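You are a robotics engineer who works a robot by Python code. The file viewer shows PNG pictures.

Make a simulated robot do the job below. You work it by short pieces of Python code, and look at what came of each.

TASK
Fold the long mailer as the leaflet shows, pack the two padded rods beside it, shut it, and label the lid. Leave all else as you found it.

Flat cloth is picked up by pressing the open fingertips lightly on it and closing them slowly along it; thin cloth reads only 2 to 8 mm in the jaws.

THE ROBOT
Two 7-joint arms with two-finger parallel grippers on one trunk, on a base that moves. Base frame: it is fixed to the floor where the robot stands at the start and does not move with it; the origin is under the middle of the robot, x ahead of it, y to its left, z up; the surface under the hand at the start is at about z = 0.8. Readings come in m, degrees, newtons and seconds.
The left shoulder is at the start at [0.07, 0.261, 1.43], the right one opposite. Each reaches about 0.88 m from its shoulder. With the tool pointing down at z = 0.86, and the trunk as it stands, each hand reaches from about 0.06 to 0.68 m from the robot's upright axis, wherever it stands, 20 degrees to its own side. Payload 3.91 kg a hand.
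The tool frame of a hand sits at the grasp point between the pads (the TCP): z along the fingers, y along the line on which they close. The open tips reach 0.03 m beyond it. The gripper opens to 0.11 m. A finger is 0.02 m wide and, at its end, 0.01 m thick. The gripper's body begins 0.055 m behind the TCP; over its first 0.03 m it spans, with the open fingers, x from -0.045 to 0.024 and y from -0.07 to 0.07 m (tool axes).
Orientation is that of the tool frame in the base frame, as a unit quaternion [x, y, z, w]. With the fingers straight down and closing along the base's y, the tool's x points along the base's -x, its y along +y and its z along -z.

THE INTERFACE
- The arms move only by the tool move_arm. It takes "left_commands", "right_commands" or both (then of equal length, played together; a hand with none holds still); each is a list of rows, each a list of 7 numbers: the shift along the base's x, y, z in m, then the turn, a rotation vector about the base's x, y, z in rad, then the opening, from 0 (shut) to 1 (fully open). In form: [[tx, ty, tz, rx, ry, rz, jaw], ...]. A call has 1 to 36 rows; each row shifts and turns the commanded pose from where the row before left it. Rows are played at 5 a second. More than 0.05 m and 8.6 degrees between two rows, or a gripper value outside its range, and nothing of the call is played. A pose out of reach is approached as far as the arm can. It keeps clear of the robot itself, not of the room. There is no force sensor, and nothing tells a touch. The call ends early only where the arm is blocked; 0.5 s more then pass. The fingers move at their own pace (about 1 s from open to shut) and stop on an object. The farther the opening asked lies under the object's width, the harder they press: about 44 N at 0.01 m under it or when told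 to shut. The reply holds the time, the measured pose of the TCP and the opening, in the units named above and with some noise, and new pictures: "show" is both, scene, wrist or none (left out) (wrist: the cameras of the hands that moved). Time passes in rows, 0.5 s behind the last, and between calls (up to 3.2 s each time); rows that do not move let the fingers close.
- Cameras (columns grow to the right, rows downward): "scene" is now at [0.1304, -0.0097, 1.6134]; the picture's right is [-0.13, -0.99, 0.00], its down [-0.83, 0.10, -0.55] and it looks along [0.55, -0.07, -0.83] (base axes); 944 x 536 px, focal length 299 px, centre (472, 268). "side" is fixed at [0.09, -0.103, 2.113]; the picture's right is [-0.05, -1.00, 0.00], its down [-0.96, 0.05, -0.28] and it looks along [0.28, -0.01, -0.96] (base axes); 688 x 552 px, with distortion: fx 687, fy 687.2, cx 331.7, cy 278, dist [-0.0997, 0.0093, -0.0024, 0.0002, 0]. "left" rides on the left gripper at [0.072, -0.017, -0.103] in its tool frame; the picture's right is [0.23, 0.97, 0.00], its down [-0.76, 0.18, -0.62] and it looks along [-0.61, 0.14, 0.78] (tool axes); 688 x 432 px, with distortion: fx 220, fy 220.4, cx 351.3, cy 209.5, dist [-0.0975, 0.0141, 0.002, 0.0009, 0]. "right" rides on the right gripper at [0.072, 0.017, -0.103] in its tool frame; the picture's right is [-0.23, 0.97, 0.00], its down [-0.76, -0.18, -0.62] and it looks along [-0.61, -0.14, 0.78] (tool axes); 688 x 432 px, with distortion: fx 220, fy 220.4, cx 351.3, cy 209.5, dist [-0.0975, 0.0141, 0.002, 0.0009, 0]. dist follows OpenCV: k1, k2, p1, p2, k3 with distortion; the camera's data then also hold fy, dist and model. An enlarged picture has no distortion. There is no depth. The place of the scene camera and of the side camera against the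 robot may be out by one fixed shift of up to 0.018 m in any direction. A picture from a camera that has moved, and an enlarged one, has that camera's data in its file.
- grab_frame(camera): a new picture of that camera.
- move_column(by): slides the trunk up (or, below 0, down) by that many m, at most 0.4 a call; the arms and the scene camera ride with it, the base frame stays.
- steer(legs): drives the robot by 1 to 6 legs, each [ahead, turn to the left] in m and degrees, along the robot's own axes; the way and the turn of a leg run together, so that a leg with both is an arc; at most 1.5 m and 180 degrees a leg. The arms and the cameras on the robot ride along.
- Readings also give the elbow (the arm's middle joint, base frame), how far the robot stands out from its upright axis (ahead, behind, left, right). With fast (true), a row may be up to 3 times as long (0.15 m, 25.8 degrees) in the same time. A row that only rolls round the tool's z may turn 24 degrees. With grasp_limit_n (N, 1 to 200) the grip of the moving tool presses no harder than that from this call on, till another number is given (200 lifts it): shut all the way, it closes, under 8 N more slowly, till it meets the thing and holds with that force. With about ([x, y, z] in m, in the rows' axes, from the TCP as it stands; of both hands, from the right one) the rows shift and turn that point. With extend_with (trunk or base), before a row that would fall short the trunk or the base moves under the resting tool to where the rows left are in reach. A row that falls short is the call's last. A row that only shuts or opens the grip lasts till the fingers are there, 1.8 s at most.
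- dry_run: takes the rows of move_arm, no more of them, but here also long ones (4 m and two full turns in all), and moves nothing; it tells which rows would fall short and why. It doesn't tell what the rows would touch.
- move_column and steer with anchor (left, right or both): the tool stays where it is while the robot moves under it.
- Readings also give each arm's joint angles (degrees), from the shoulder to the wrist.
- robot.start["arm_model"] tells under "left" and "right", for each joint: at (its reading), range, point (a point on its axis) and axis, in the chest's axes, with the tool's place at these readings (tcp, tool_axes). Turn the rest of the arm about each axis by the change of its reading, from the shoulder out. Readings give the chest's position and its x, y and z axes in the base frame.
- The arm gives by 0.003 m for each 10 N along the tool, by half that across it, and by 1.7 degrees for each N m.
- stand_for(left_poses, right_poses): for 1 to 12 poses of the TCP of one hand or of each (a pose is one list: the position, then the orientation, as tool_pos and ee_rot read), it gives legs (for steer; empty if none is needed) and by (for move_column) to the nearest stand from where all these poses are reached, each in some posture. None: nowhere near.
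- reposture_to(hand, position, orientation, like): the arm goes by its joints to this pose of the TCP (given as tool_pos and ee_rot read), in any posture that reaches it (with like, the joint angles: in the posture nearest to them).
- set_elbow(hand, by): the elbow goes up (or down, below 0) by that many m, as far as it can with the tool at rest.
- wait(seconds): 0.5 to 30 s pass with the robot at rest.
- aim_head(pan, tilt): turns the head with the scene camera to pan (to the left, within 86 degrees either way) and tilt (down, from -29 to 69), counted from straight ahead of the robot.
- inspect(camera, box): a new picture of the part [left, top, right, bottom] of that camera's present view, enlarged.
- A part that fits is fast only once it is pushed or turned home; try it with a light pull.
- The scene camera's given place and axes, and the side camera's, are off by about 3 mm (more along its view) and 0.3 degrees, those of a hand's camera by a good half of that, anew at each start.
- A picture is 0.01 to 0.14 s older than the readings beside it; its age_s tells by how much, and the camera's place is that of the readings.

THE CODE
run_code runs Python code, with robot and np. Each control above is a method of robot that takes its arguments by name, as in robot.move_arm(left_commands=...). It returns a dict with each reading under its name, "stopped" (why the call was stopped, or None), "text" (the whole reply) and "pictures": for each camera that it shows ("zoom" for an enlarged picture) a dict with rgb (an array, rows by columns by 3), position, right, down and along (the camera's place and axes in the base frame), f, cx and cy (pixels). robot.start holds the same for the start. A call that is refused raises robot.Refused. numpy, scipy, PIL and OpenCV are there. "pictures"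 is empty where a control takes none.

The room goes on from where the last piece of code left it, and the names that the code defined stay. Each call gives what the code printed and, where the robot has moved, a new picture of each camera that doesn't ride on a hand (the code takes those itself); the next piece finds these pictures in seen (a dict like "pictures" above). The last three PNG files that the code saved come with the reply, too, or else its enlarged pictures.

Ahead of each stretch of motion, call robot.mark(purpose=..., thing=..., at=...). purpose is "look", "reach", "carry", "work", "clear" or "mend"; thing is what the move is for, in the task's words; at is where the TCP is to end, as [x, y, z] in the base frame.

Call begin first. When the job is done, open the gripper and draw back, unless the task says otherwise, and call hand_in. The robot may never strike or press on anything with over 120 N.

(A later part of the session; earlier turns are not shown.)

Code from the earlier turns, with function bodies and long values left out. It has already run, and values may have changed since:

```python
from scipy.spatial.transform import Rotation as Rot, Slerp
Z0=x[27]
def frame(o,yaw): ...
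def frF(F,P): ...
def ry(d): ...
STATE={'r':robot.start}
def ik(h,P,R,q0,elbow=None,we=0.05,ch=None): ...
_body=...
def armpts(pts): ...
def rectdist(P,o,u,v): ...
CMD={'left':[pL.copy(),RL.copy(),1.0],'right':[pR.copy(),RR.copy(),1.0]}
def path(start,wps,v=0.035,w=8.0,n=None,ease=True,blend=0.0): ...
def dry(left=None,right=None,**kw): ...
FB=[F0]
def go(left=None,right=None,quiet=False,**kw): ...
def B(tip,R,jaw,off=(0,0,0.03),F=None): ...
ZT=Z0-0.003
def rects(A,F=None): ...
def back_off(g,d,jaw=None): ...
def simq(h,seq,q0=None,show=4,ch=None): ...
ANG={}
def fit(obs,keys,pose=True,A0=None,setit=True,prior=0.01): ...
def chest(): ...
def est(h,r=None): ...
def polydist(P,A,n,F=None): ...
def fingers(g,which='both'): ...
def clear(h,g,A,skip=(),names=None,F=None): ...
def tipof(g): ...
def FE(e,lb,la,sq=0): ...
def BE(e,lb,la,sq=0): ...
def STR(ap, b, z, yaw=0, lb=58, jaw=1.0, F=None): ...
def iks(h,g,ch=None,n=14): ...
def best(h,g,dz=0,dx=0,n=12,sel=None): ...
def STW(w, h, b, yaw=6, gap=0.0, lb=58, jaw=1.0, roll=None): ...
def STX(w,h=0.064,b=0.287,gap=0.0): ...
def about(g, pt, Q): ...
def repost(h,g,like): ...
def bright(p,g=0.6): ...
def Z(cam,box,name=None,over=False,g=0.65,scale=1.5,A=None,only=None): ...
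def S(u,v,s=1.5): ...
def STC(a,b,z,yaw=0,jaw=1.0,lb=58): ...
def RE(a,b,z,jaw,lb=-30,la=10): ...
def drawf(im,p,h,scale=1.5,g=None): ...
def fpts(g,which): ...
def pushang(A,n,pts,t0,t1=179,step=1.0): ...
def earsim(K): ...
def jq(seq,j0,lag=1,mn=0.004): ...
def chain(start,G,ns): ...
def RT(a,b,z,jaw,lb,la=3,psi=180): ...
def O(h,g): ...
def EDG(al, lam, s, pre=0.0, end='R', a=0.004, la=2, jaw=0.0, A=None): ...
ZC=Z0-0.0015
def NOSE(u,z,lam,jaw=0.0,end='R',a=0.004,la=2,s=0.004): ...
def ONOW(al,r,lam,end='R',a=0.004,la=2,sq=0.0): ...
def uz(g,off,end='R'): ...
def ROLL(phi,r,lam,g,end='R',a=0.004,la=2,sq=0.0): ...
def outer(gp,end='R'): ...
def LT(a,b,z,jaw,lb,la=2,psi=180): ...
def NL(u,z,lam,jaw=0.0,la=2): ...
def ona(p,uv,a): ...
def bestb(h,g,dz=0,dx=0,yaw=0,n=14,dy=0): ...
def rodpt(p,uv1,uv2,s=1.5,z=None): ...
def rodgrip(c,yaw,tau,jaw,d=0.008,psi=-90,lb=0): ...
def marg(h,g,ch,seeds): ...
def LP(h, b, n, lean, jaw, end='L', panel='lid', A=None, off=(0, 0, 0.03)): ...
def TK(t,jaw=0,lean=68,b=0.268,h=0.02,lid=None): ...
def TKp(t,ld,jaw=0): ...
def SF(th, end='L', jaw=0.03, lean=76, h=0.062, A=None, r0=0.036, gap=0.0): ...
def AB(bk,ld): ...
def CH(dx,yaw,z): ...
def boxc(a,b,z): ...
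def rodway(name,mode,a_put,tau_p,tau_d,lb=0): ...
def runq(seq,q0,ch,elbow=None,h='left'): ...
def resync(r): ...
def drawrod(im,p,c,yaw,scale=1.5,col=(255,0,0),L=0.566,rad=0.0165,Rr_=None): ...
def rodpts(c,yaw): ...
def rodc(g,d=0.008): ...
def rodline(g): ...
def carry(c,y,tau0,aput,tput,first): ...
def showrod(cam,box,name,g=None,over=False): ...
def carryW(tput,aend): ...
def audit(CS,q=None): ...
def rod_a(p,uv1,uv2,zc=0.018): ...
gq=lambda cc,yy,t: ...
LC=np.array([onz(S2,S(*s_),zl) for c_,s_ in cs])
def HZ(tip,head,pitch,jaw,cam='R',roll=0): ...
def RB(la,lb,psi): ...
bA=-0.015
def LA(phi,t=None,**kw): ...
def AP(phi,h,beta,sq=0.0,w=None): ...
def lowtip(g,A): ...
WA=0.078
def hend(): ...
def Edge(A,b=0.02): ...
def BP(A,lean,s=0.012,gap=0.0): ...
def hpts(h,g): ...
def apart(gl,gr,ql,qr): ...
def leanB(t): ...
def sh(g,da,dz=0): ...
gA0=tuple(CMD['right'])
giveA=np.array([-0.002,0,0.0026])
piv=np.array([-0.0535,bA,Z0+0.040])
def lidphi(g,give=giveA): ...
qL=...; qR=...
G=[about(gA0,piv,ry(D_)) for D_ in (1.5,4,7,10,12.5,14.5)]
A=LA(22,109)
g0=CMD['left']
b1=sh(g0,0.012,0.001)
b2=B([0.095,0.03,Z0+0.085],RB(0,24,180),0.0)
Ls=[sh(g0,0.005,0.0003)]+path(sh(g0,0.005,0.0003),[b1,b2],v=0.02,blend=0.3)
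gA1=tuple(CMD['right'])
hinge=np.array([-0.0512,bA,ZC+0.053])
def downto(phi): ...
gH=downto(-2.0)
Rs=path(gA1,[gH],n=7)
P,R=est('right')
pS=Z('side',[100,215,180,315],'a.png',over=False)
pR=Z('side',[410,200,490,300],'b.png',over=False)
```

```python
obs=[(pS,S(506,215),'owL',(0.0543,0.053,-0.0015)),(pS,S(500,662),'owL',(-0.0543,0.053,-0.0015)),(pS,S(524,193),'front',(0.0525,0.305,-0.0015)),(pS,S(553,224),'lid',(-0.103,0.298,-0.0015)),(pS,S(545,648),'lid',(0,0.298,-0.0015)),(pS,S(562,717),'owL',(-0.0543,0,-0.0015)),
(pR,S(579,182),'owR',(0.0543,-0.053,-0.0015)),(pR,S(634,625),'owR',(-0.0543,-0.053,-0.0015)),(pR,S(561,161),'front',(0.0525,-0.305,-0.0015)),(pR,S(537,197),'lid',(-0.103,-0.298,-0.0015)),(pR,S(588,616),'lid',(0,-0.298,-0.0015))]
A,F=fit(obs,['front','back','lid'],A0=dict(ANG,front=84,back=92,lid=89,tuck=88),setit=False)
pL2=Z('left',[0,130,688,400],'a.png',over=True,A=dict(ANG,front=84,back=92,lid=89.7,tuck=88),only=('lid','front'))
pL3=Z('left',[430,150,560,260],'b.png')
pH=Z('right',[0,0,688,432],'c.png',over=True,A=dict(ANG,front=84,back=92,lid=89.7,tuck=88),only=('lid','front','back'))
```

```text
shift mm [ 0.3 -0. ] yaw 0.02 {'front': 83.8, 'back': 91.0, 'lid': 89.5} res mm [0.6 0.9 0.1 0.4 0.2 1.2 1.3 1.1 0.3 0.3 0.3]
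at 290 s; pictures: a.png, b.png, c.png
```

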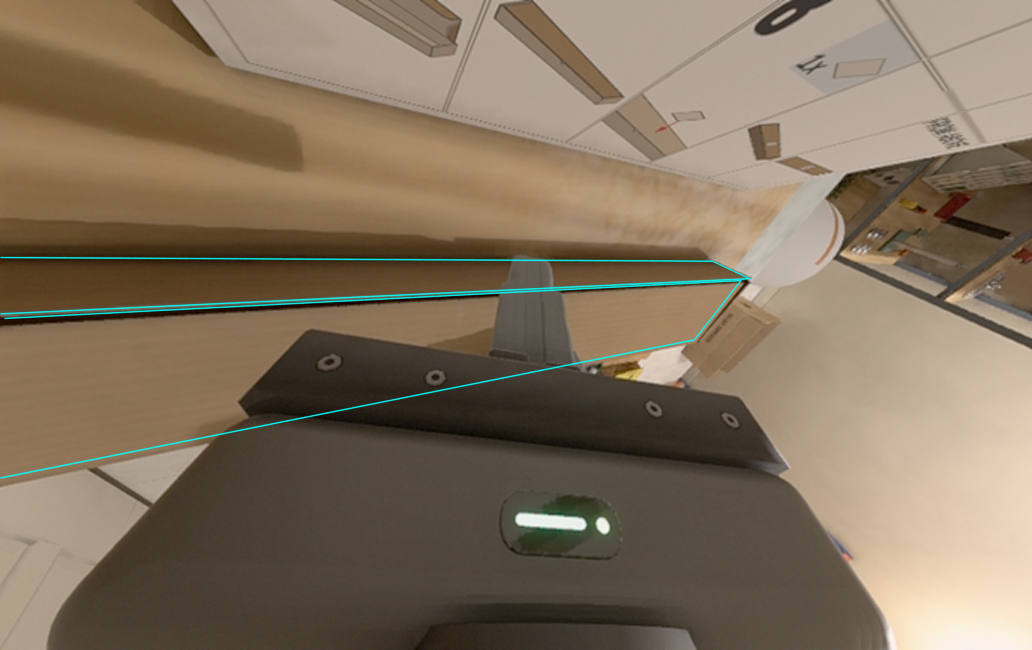

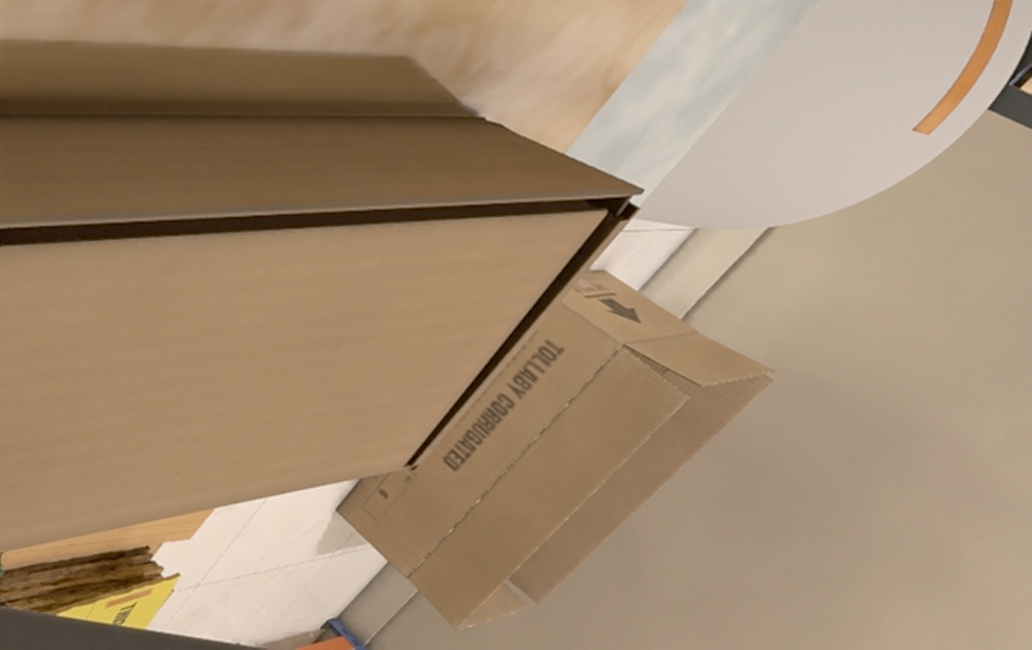

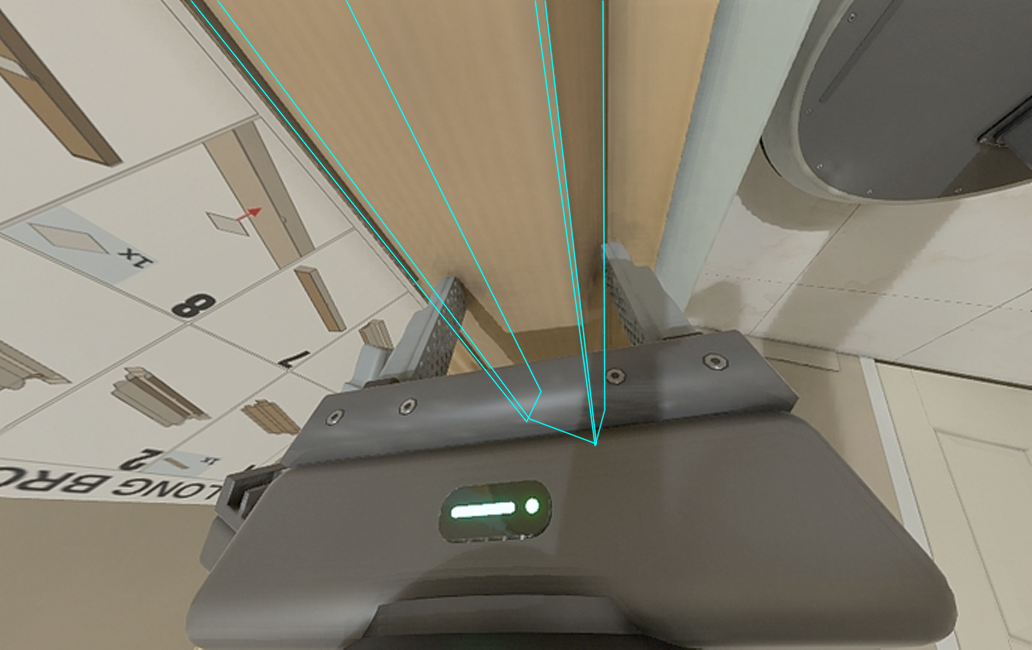

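```python
ANG.update(front=84,back=91.5,lid=89.7,tuck=89); FB[0]=F
def FW_(a,z=0.036,b=0.034): return B([a,b,Z0+z],RB(1,24,180),0.0,(-0.01,0,0.03))
W_=[FW_(0.070,0.056),FW_(0.064,0.039),FW_(0.0515)]
Ls=path(CMD['left'],W_[:2],n=4)+path(W_[1],[W_[2]],n=3,ease=False)
Rs=[sh(CMD['right'],0,-0.0015*min(1,(i+1)/4)) for i in range(len(Ls))]
qL=np.array(STATE['r']['left_joint angles']); qR=np.array(STATE['r']['right_joint angles'])
for gl,gr in zip(Ls,Rs):
    d,qL,qR=apart(gl,gr,qL,qR); print(tipof(gl),d,clear('left',gl,ANG))
SL=[np.array([0,-0.045*x,0]) for x in (0.08,0.25,0.45,0.65,0.83,0.95,1.0)]
Ls2=[(Ls[-1][0]+FB[0][1]@s,Ls[-1][1],0.0) for s in SL]; Rs2=[(Rs[-1][0]+FB[0][1]@s,Rs[-1][1],Rs[-1][2]) for s in SL]
dry(left=Ls+Ls2,right=Rs+Rs2); simq('left',Ls+Ls2,show=7); simq('right',Rs+Rs2,show=7)
```

```text
[0.091 0.031 0.078] 0.062 f-/front 31 f+/front 34 f-/tuck 37 f-/lid 37
[0.083 0.033 0.062] 0.05 f-/front 15 f+/front 17 f-/tuck 22 f-/lid 22
[0.077 0.034 0.047] 0.039 f-/front 7 f+/front 7 f-/tuck 14 f+/tuck 14
[0.074 0.034 0.039] 0.036 f-/front 4 f+/front 4 f-/tuck 11 f+/tuck 11
[0.07  0.034 0.038] 0.032 f-/front 0 f+/front 0 f-/tuck 7 f+/tuck 7
[0.066 0.034 0.037] 0.028 f+/front -1 f-/front -1 f-/tuck 3 f+/tuck 3
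[0.061 0.034 0.036] 0.024 f-/front -1 f-/tuck -1 f+/tuck -1 f+/lid -1
left n 14 max step 0.0172 0.5
right n 14 max step 0.009 0.0
every row is in reach
   0 [  74.   19. -109.   74.  -41.    1.  -23.] 0.0 0.0 [0.49 0.28 1.27]
   7 [  69.   19. -110.   74.  -37.   -2.  -24.] 0.0 0.0 [0.48 0.28 1.24]
   13 [  69.   13. -109.   68.  -38.   -1.  -22.] 0.0 0.0 [0.48 0.24 1.24]
   0 [ 14.   3. -32.  91. -44. -67. -28.] 0.0 0.0 [ 0.13 -0.27  1.02]
   7 [ 14.   3. -31.  91. -44. -66. -28.] 0.0 0.0 [ 0.13 -0.28  1.02]
   13 [ 13.   5. -24.  92. -52. -65. -27.] 0.0 0.0 [ 0.12 -0.29  1.02]
at 290 s; pictures: scene, side
```

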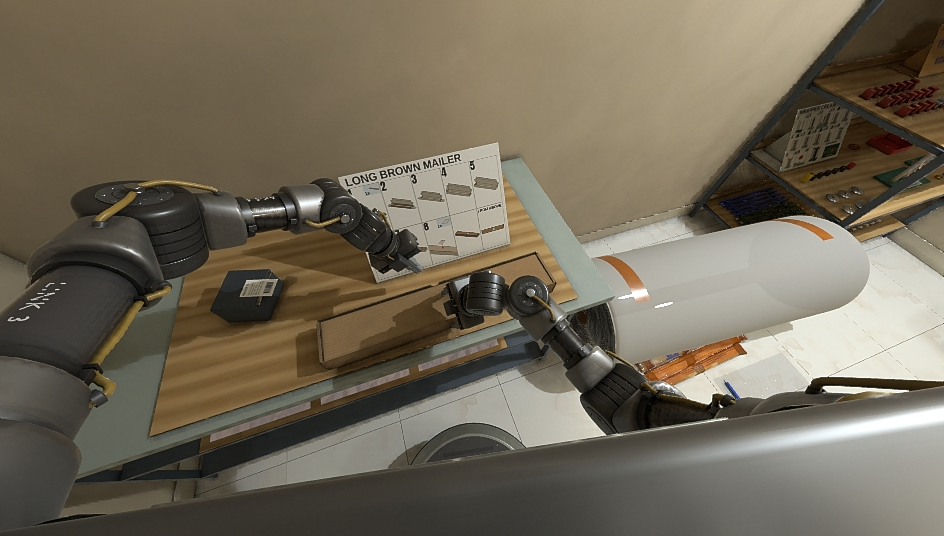

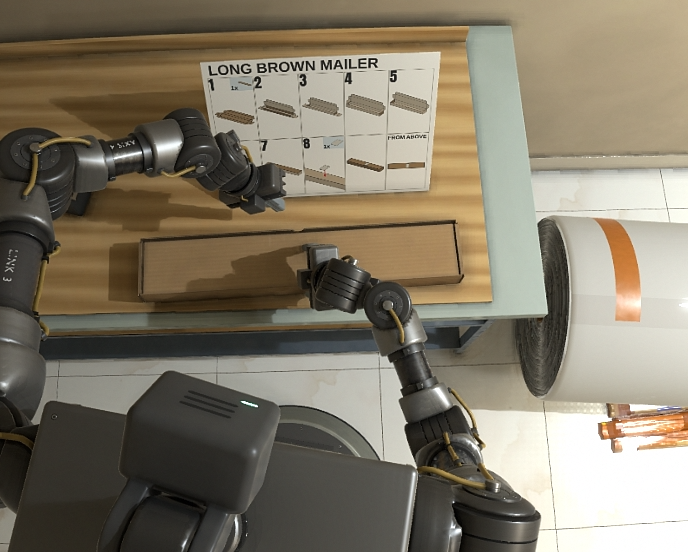

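```python
def FW_(a,z=0.036,b=-0.002): return B([a,b,Z0+z],RB(3,34,180),0.0,(-0.01,0,0.03))
W_=[FW_(0.071,0.058,0.008),FW_(0.0635,0.040),FW_(0.0505,0.039)]
Ls=path(CMD['left'],W_[:2],n=4)+path(W_[1],[W_[2]],n=3,ease=False)
qL=np.array(STATE['r']['left_joint angles']); qR=np.array(STATE['r']['right_joint angles']); ds=[]
for gl,gr in zip(Ls,Rs):
    d,qL,qR=apart(gl,gr,qL,qR); ds.append(d); print(tipof(gl),d,clear('left',gl,ANG))
Ls2=[(Ls[-1][0]+FB[0][1]@s,Ls[-1][1],0.0) for s in SL]
dry(left=Ls+Ls2,right=Rs+Rs2); simq('left',Ls+Ls2,show=7)
if min(ds)>0.014:
    robot.mark(purpose='work',thing="mailer's front wall and lid (press home)",at=[float(x) for x in Ls[-1][0]])
    r=go(left=Ls,right=Rs)
    pS=Z('side',[100,215,180,315],'a.png',over=False); pR=Z('side',[410,200,490,300],'b.png',over=False)
```

```text
[0.091 0.025 0.078] 0.063 f-/front 31 f+/front 35 f-/lid 37 f-/tuck 37
[0.085 0.014 0.065] 0.053 f-/front 17 f+/front 20 f-/tuck 24 f-/lid 24
[0.077 0.003 0.048] 0.042 f-/front 7 f+/front 7 f-/tuck 14 f+/tuck 14
[ 0.073 -0.002  0.039] 0.038 f+/front 4 f-/front 4 f-/tuck 10 f+/tuck 11
[ 0.069 -0.002  0.039] 0.033 f-/front -0 f+/front -0 f-/tuck 6 f+/tuck 6
[ 0.065 -0.002  0.039] 0.029 f-/front -1 f+/front -1 f-/tuck 2 f+/tuck 2
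[ 0.06  -0.002  0.038] 0.025 f+/lid -1 f-/lid -1 f+/front -1 f-/front -1
left n 14 max step 0.0207 5.2
right n 14 max step 0.009 0.0
every row is in reach
   0 [  73.   20. -108.   74.  -39.    2.  -24.] 0.0 0.0 [0.49 0.28 1.27]
   7 [  65.   19. -106.   70.  -30.    4.  -27.] 0.0 0.0 [0.47 0.28 1.22]
   13 [  65.   13. -106.   65.  -31.    5.  -26.] 0.0 0.0 [0.47 0.24 1.22]
left tip [ 0.0644 -0.0024  0.0389] give mm [ 3.7 -0.5  0.4] rot [ 0.1 -0.3  0.5] w 0.0 q [65, 19, -106, 70, -30, 3, -28] elb [0.47 0.29 1.22]
right tip [-0.0206 -0.0155  0.0356] give mm [-0.4 -0.4  3.4] rot [-0.1 -0.3  0.1] w 0.0783 q [14, 3, -32, 92, -44, -67, -28] elb [ 0.13 -0.27  1.02]
t 292.1 chest [0.0044, 0.0235, 1.3819] stopped None
at 292 s; pictures: scene, side, a.png, b.png
```

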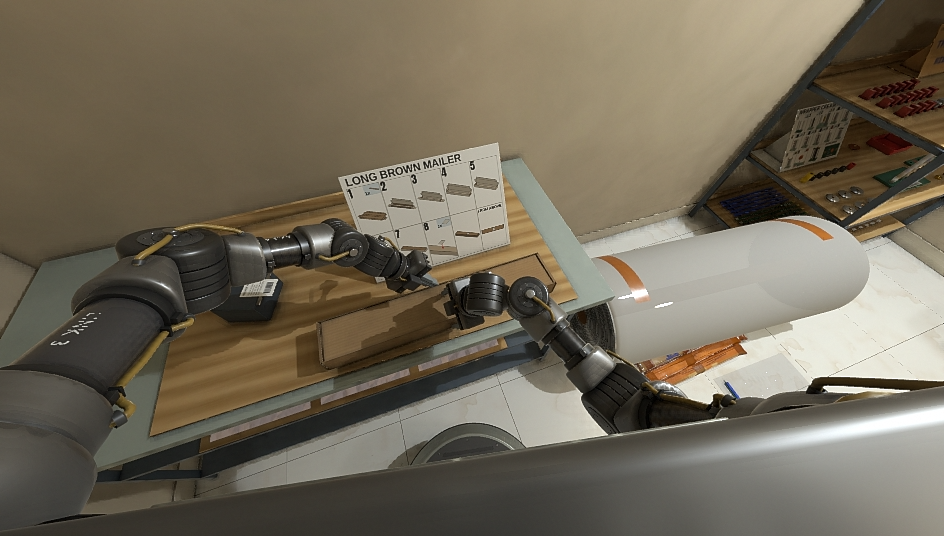

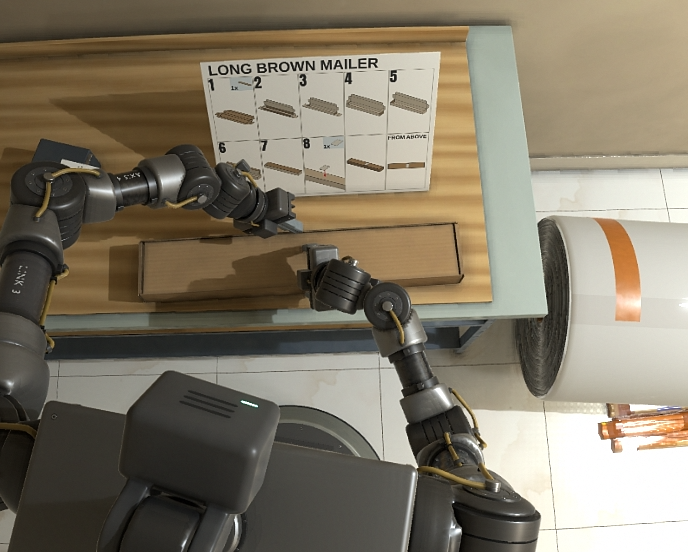

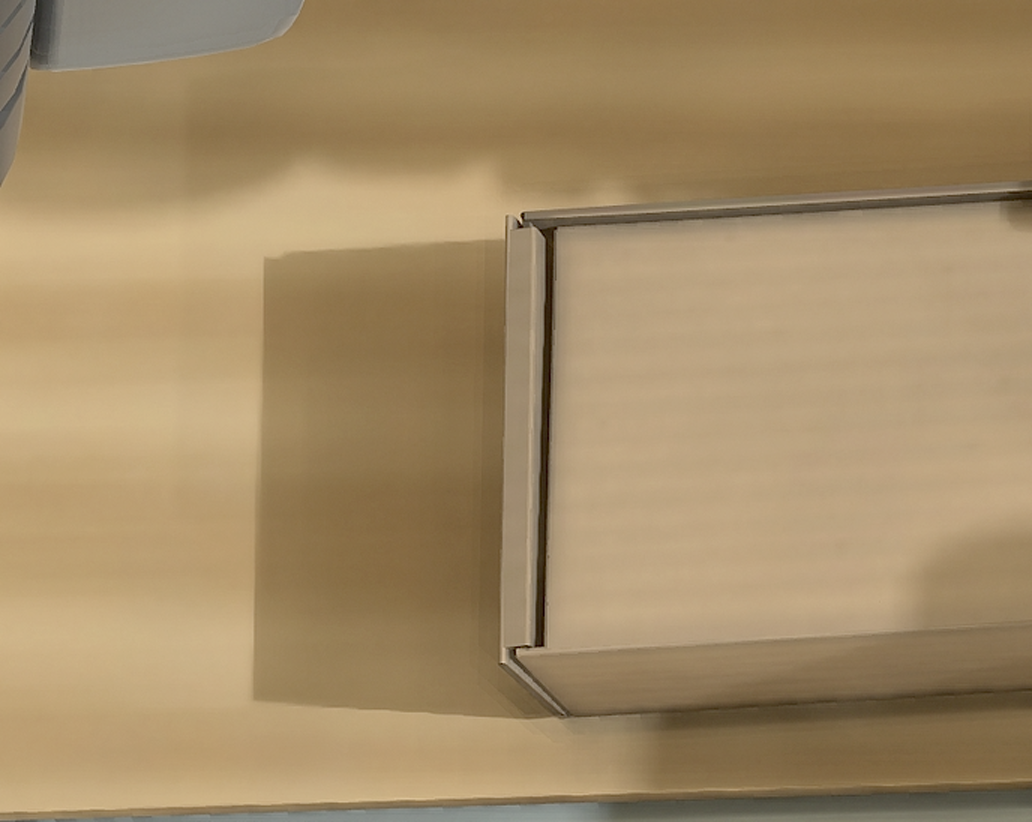

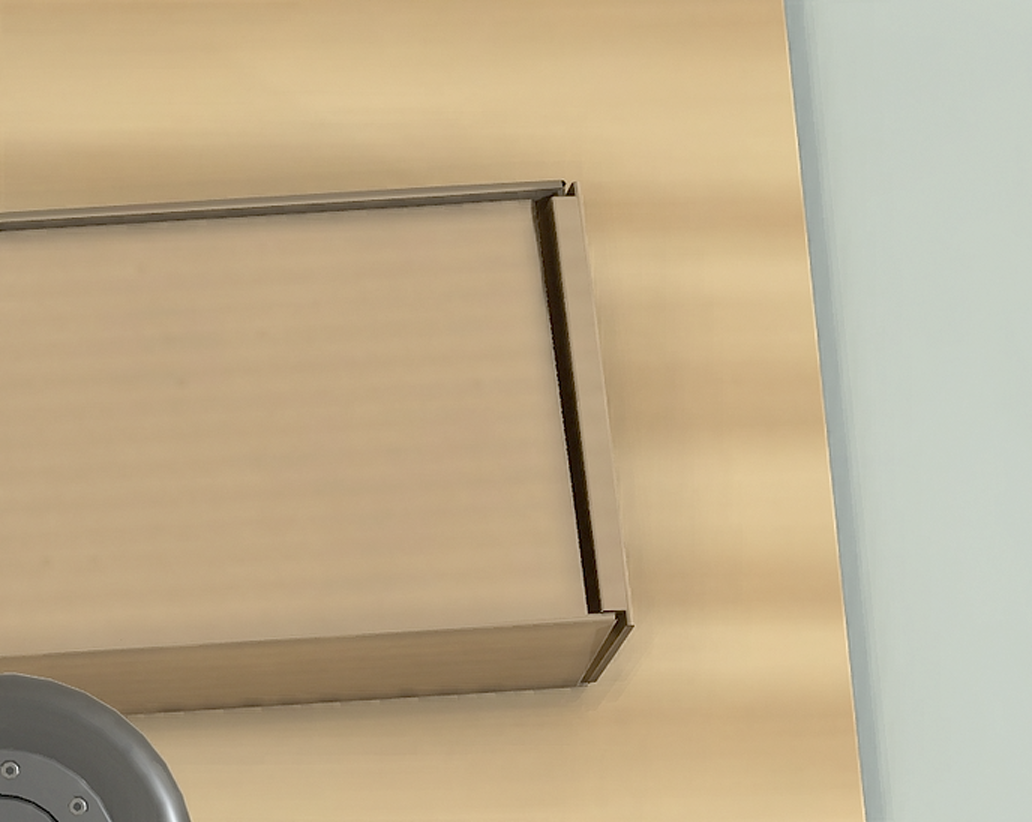

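```python
Rs2=[(CMD['right'][0]+FB[0][1]@(s+[0.001,0,0.001]),CMD['right'][1],CMD['right'][2]) for s in SL]
Ls2=[(CMD['left'][0]+FB[0][1]@s,CMD['left'][1],0.0) for s in SL]
dry(left=Ls2,right=Rs2)
robot.mark(purpose='carry',thing='mailer (make room at the label dispenser)',at=[float(x) for x in Ls2[-1][0]])
r=go(left=Ls2,right=Rs2)
pS=Z('side',[115,215,195,315],'a.png',over=False); pR=Z('side',[430,200,510,300],'b.png',over=False)
```

```text
left n 7 max step 0.009 0.0
right n 7 max step 0.009 0.0
every row is in reach
left tip [ 0.0619 -0.0451  0.0355] give mm [ 1.2  1.9 -3. ] rot [ 0.  -0.1  0.4] w 0.0 q [64, 12, -105, 64, -31, 4, -26] elb [0.47 0.24 1.21]
right tip [-0.022  -0.0558  0.036 ] give mm [-2.7  4.1  2.9] rot [ 0.1 -0.1  0.3] w 0.0788 q [13, 5, -24, 92, -54, -65, -26] elb [ 0.12 -0.29  1.02]
t 293.7 chest [0.0033, 0.0265, 1.381] stopped None
at 294 s; pictures: scene, side, a.png, b.png
```

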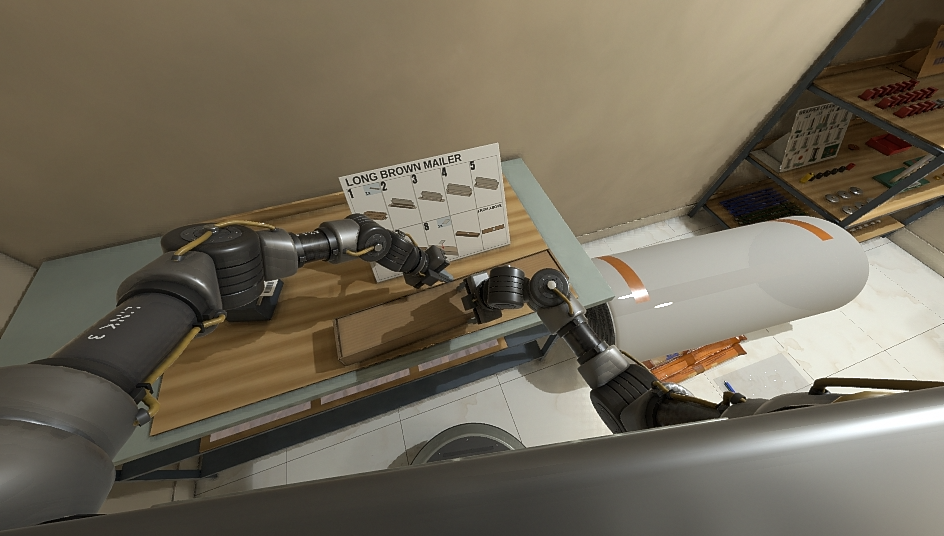

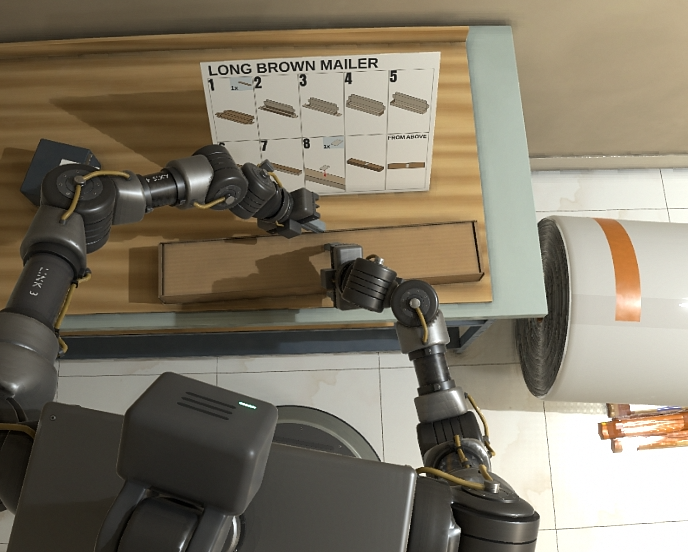

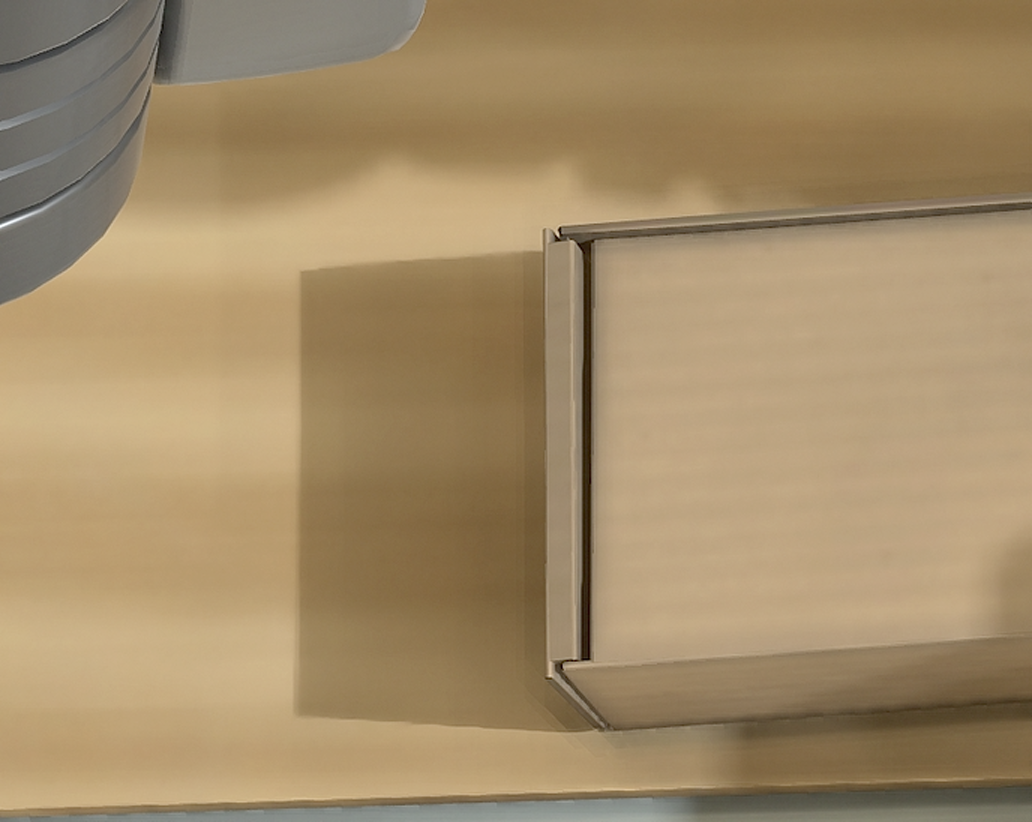

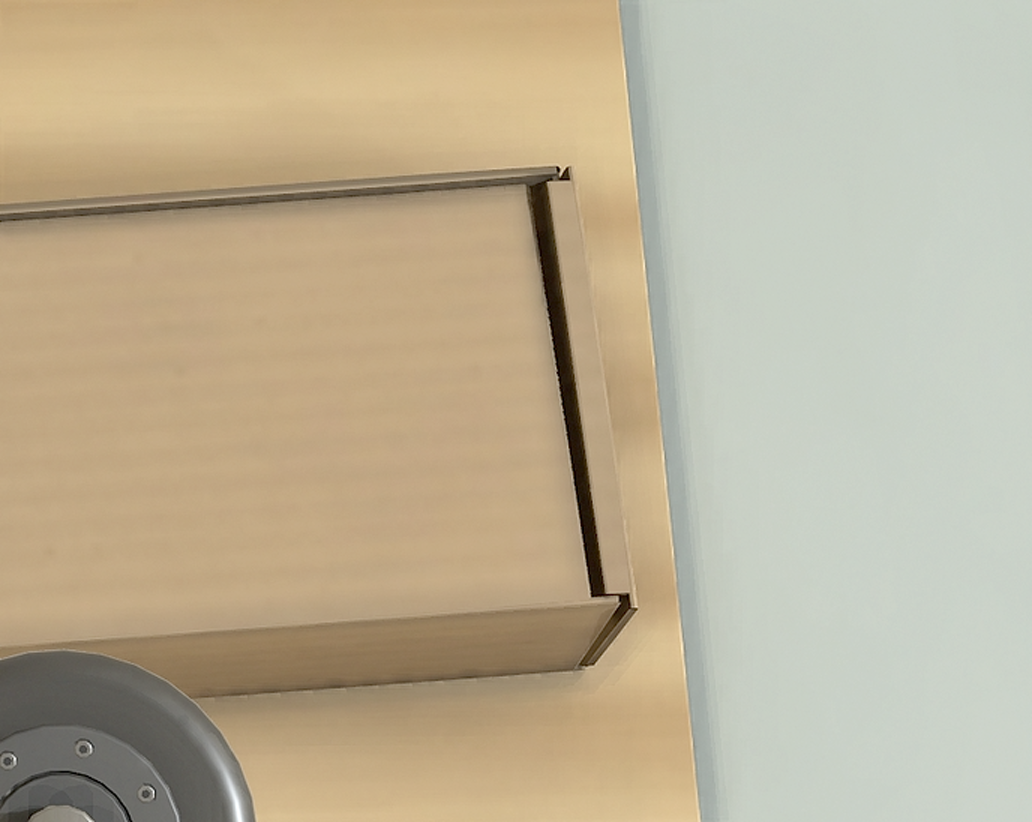

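```python
FB[0]=frame(frF(FB[0],[0,-0.04,0]),np.radians(1.3))
obs=[(pS,S(544,229),'owL',(0.0543,0.053,-0.0015)),(pS,S(546,678),'owL',(-0.0543,0.053,-0.0015)),(pS,S(560,227),'front',(0.0525,0.305,-0.0015)),(pS,S(595,240),'lid',(-0.103,0.298,-0.0015)),(pS,S(591,662),'lid',(0,0.298,-0.0015)),(pS,S(605,731),'owL',(-0.0543,0,-0.0015)),
(pR,S(570,167),'owR',(0.0543,-0.053,-0.0015)),(pR,S(637,608),'owR',(-0.0543,-0.053,-0.0015)),(pR,S(558,167),'front',(0.0525,-0.305,-0.0015)),(pR,S(527,185),'lid',(-0.103,-0.298,-0.0015)),(pR,S(591,598),'lid',(0,-0.298,-0.0015))]
A,F=fit(obs,['front','back','lid'],A0=dict(ANG,front=90,back=91,lid=91,tuck=88)); print(FB[0])
print(_body.min(0),_body.max(0),_body.shape)
for z0,z1 in ((-0.06,-0.05),(-0.09,-0.06),(-0.13,-0.09),(-0.2,-0.13),(-0.3,-0.2)):
    m=(_body[:,2]>=z0)&(_body[:,2]<z1)
    if m.any(): print(z0,z1,_body[m].min(0).round(3),_body[m].max(0).round(3))
ZL=0.885
Lu=(LC[0]+LC[1]-LC[2]-LC[3])[:2]; Lu/=np.linalg.norm(Lu); Lw=np.array([Lu[1],-Lu[0]]); LH=np.degrees(np.arctan2(Lu[1],Lu[0]))
L0=np.array([0.6442,0.344]); print(Lu,Lw,LH)
def LG(s=0.011,w=0.020,z=None,jaw=0.02,psi=55): return HZ(list(L0+s*Lu+w*Lw)+[ZL if z is None else z],LH-psi,0,jaw/0.11)
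gL=LG(); ch=chest()
for m,q,e in iks('left',gL,ch=ch,n=24): print(round(m),q,e)
```

```text
shift mm [-2.1  1.4] yaw 0.15 {'front': 89.7, 'back': 91.5, 'lid': 90.9} res mm [0.9 1.  0.1 0.8 0.5 1.9 2.  1.2 0.3 0.7 0.4]
(array([ 0.4919, -0.0958,  0.    ]), array([[ 0.9997, -0.0253,  0.    ],
       [ 0.0253,  0.9997,  0.    ],
       [ 0.    ,  0.    ,  1.    ]]))
[-0.0578 -0.06   -0.2478] [ 0.0578  0.06   -0.055 ] (1731, 3)
-0.06 -0.05 [-0.045 -0.06  -0.055] [ 0.024  0.06  -0.055]
-0.09 -0.06 [-0.045 -0.06  -0.085] [ 0.03   0.06  -0.061]
-0.13 -0.09 [-0.045 -0.06  -0.124] [ 0.043  0.06  -0.092]
-0.2 -0.13 [-0.058 -0.058 -0.2  ] [ 0.058  0.058 -0.132]
-0.3 -0.2 [-0.056 -0.056 -0.248] [ 0.056  0.056 -0.2  ]
[0.2945 0.9556] [ 0.9556 -0.2945] 72.87069566157975
35 [3, 12, -14, 67, 44, 8, 114] [0.19, 0.32, 1.01]
23 [2, 0, 11, 71, 21, 16, 96] [0.17, 0.26, 1.0]
23 [2, 0, 12, 71, 19, 16, 95] [0.17, 0.26, 1.0]
15 [5, -8, 29, 72, 2, 18, 82] [0.18, 0.22, 1.01]
12 [7, -11, 37, 72, -6, 18, 75] [0.18, 0.2, 1.01]
12 [7, -11, 37, 72, -7, 18, 75] [0.19, 0.2, 1.01]
12 [8, -11, 40, 72, -9, 18, 74] [0.19, 0.2, 1.01]
10 [9, -13, 45, 71, -14, 17, 70] [0.19, 0.19, 1.02]
10 [9, -13, 46, 71, -15, 17, 69] [0.19, 0.18, 1.02]
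8 [12, -15, 52, 71, -20, 16, 65] [0.2, 0.17, 1.02]
8 [39, -15, 122, 58, -68, -14, 23] [0.33, 0.14, 1.08]
6 [15, -17, 62, 70, -29, 14, 58] [0.22, 0.16, 1.03]
5 [17, -18, 66, 69, -33, 13, 55] [0.23, 0.15, 1.03]
4 [22, -19, 79, 67, -43, 9, 47] [0.25, 0.14, 1.04]
4 [28, -19, 92, 64, -52, 3, 39] [0.27, 0.14, 1.05]
4 [27, -19, 90, 65, -51, 4, 40] [0.27, 0.14, 1.05]
4 [26, -19, 89, 65, -50, 5, 41] [0.27, 0.14, 1.05]
3 [57, 20, -144, 62, -59, -96, -52] [0.44, 0.31, 1.16]
2 [59, 21, -145, 65, -50, -97, -60] [0.44, 0.32, 1.17]
2 [55, 16, -145, 57, -72, -93, -38] [0.43, 0.29, 1.15]
1 [59, 22, -146, 67, -44, -97, -66] [0.44, 0.32, 1.18]
1 [55, 16, -146, 55, -75, -92, -35] [0.43, 0.28, 1.15]
at 294 s; pictures: none, as the robot has not moved
```

```python
def mid(g1,g2,u,tip):
    R=Slerp([0,1],Rot.from_matrix([g1[1],g2[1]]))(u).as_matrix(); return (np.array(tip)-R@[0,0,0.03],R,g2[2])
JL=0.02/0.11
pLb=back_off(gL,0.045)
g0=CMD['left']; l0=sh(g0,0.012,0.002); l1=sh(g0,0.02,0.04)
m1=mid(g0,pLb,0.45,[0.585,0.10,0.955]); m2=mid(g0,pLb,0.85,[0.615,0.29,0.955]); m3=mid(g0,pLb,1.0,[0.622,0.335,0.915])
Ls=path(g0,[l0,l1,m1,m2,m3,pLb],v=0.04,w=8.2,blend=0.6)
def audit2(h,seq,q=None,show=True,every=1):
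    q=np.array(STATE['r'][h+'_joint angles']) if q is None else q; R_=rects(ANG)
    for i,g in enumerate(seq):
        q,e,er,pts=ik(h,g[0],g[1],q); ap=armpts(pts)
        if show and (i%every==0 or i==len(seq)-1): print(i,(g[0]+g[1]@[0,0,0.03]).round(3),clear(h,g,ANG),'| arm box %.0f tab %.0f'%(1e3*min(rectdist(ap,*R_[n]).min() for n in('lid','owL','back')),1e3*(ap[:,2].min()-ZT)),q.round(0).astype(int).tolist(),round(e,3))
    return q
q=audit2('left',Ls+[gL],every=2); dry(left=Ls+[gL])
```

```text
0 [ 0.565 -0.103  0.857] f-/front 8 f+/front 8 f-/tuck 10 f+/tuck 10 | arm box 189 tab 236 [66, 12, -105, 63, -32, 6, -27] 0.0
2 [ 0.575 -0.078  0.896] f-/front 34 f-/tuck 38 f-/lid 38 f+/front 39 | arm box 241 tab 288 [72, 15, -106, 72, -39, 0, -24] 0.0
4 [ 0.577 -0.026  0.911] f-/front 50 f+/front 52 f-/tuck 54 f-/lid 54 | arm box 275 tab 324 [78, 16, -111, 82, -47, -10, -23] 0.0
6 [0.58  0.026 0.928] f+/front 66 f-/front 69 f+/tuck 71 f+/lid 71 | arm box 296 tab 347 [84, 16, -116, 91, -55, -20, -21] 0.0
8 [0.584 0.077 0.946] f+/front 80 f+/tuck 84 f+/lid 84 f-/front 90 | arm box 303 tab 355 [87, 14, -122, 98, -65, -29, -16] 0.0
10 [0.59  0.131 0.954] f+/front 86 f+/tuck 90 f+/lid 90 f-/front 103 | arm box 282 tab 334 [88, 11, -129, 102, -75, -38, -10] 0.0
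12 [0.599 0.187 0.953] f+/front 87 f+/tuck 92 f+/lid 92 f+/stL 92 | arm box 231 tab 285 [87, 6, -141, 103, -83, -46, 0] 0.0
14 [0.608 0.241 0.954] body/stL 69 body/owL 69 body/iwL 69 body/lid 73 | arm box 199 tab 253 [84, 11, -146, 102, -83, -56, -8] 0.015
16 [0.615 0.291 0.951] f+/disp 40 body/owL 58 body/stL 58 body/front 59 | arm box 152 tab 206 [53, 39, -100, 100, -61, -108, -79] 0.0
18 [0.621 0.326 0.922] f+/disp 2 body/owL 27 body/stL 27 body/back 28 | arm box 76 tab 128 [55, 32, -121, 84, -64, -113, -64] 0.0
20 [0.624 0.335 0.885] f-/disp 0 body/owL 6 body/stL 7 body/back 9 | arm box 28 tab 78 [53, 25, -131, 70, -61, -109, -58] 0.0
21 [0.667 0.349 0.885] f-/disp 0 body/disp 13 body/owL 14 body/stL 14 | arm box 29 tab 79 [58, 20, -144, 63, -56, -96, -55] 0.0
left n 22 max step 0.045 7.9
left hand would fall short: row 14, 15, 16, 17, 18, 19, 20 (row 14: joint 3, 5 at its end (1 is at the shoulder); short by 0.011 m and 4.0 degrees; another posture of the arm reaches the last pose; with extend_with the robot looks for a place from which the rows are in reach)
at 294 s; pictures: scene, side
```

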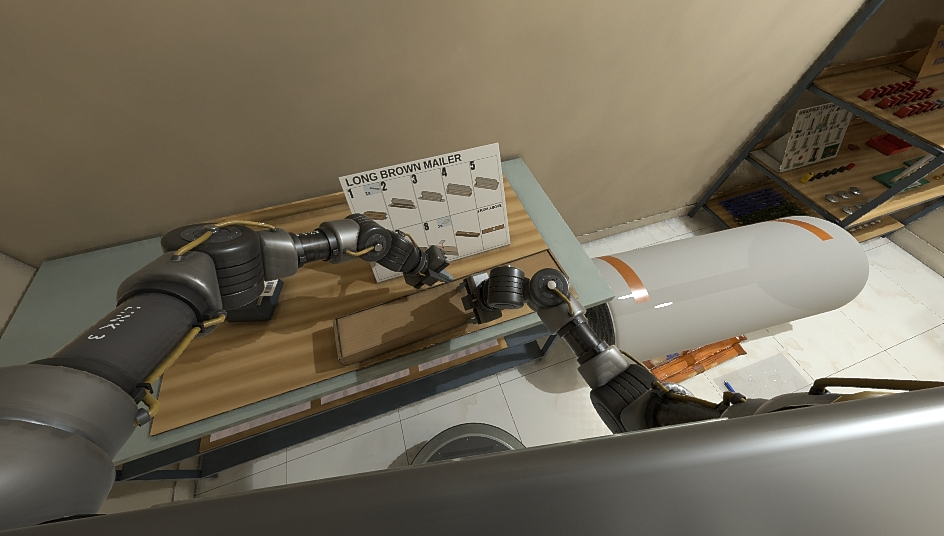

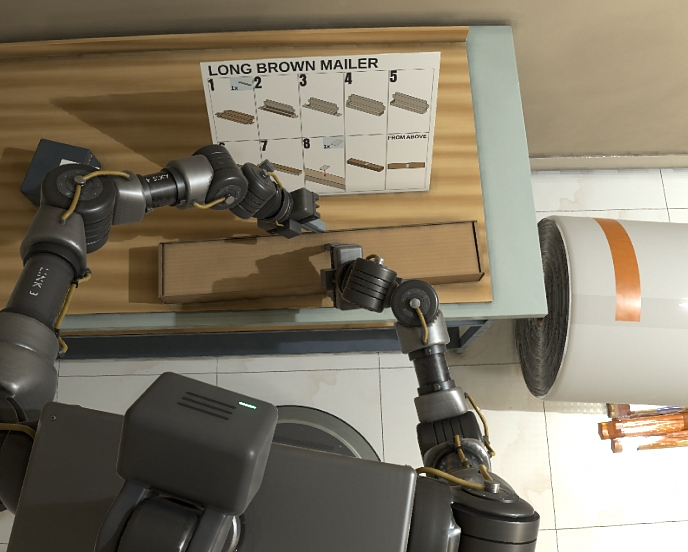

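```python
import inspect as _i
from PIL import Image
p=robot.grab_frame(camera='scene')['pictures']['scene']; Image.fromarray(p['rgb']).resize((1416,804)).save('sc.png')
p=robot.grab_frame(camera='side')['pictures']['side']; Image.fromarray(p['rgb']).resize((1376,1104)).save('sd.png')
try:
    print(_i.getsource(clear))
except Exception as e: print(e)
import dis
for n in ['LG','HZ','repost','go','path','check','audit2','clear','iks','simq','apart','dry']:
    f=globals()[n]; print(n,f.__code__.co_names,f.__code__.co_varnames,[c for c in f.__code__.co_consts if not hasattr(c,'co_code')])
```

```text
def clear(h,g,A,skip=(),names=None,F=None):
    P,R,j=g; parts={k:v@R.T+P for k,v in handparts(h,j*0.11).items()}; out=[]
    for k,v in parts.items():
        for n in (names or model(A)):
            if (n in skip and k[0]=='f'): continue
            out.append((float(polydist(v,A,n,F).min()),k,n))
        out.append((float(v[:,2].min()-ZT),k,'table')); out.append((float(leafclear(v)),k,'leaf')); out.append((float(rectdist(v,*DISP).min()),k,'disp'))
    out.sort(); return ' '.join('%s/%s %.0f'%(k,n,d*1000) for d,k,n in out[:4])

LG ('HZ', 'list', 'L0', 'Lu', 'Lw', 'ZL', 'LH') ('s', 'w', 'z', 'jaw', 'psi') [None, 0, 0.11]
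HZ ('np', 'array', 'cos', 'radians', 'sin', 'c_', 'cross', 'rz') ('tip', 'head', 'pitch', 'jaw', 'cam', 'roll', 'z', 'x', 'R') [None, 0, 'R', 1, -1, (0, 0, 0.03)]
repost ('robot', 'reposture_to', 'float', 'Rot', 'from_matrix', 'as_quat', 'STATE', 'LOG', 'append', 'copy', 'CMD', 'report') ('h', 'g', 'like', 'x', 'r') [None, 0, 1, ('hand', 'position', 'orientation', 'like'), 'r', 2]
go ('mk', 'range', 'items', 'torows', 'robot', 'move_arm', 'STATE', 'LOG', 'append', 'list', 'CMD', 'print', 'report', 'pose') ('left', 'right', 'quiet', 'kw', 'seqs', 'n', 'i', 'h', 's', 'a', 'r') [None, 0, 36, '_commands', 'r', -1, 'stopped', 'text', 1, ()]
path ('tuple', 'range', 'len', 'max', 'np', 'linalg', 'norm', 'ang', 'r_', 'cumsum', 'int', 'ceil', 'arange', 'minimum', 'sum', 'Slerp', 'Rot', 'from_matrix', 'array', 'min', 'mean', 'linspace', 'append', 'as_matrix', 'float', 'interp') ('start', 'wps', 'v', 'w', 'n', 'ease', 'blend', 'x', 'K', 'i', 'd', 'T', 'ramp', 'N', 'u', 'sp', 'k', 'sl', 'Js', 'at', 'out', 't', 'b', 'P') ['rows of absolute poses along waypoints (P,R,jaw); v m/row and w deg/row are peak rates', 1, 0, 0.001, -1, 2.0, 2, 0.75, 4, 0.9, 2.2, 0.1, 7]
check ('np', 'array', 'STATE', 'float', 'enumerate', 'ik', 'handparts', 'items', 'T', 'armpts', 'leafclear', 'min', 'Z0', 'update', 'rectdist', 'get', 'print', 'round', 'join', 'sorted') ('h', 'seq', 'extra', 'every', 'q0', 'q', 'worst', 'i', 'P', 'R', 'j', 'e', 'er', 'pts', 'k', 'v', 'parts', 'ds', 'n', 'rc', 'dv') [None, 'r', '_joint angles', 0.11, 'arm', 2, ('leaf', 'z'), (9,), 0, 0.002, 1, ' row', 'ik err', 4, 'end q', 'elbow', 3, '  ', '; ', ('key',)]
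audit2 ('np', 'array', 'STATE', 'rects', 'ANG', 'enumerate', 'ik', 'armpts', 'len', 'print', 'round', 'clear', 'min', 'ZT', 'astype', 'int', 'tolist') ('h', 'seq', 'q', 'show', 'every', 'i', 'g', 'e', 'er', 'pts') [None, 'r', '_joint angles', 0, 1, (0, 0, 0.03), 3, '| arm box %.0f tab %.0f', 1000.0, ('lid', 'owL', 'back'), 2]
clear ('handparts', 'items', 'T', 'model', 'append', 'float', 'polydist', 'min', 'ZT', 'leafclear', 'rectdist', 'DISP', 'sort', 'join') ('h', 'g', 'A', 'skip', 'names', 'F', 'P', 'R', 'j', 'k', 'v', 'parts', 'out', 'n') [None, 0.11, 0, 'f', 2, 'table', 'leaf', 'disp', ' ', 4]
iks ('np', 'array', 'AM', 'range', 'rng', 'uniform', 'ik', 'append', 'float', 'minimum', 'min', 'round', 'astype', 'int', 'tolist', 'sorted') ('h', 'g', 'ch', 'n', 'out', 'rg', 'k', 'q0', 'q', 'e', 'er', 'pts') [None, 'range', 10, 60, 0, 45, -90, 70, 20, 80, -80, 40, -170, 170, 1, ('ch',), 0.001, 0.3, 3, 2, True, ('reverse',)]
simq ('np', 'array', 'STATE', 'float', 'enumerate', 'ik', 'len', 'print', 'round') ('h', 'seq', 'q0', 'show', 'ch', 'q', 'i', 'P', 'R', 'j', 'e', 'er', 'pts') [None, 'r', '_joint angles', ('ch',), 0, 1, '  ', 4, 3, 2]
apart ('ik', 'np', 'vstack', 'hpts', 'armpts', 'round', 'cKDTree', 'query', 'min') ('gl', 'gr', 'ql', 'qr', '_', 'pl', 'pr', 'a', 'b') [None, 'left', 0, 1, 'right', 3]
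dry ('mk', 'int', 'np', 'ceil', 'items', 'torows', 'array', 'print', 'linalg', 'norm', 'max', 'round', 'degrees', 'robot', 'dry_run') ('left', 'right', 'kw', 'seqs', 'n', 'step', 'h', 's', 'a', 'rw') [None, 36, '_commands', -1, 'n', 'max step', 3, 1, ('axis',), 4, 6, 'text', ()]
at 294 s; pictures: sc.png, sd.png
```

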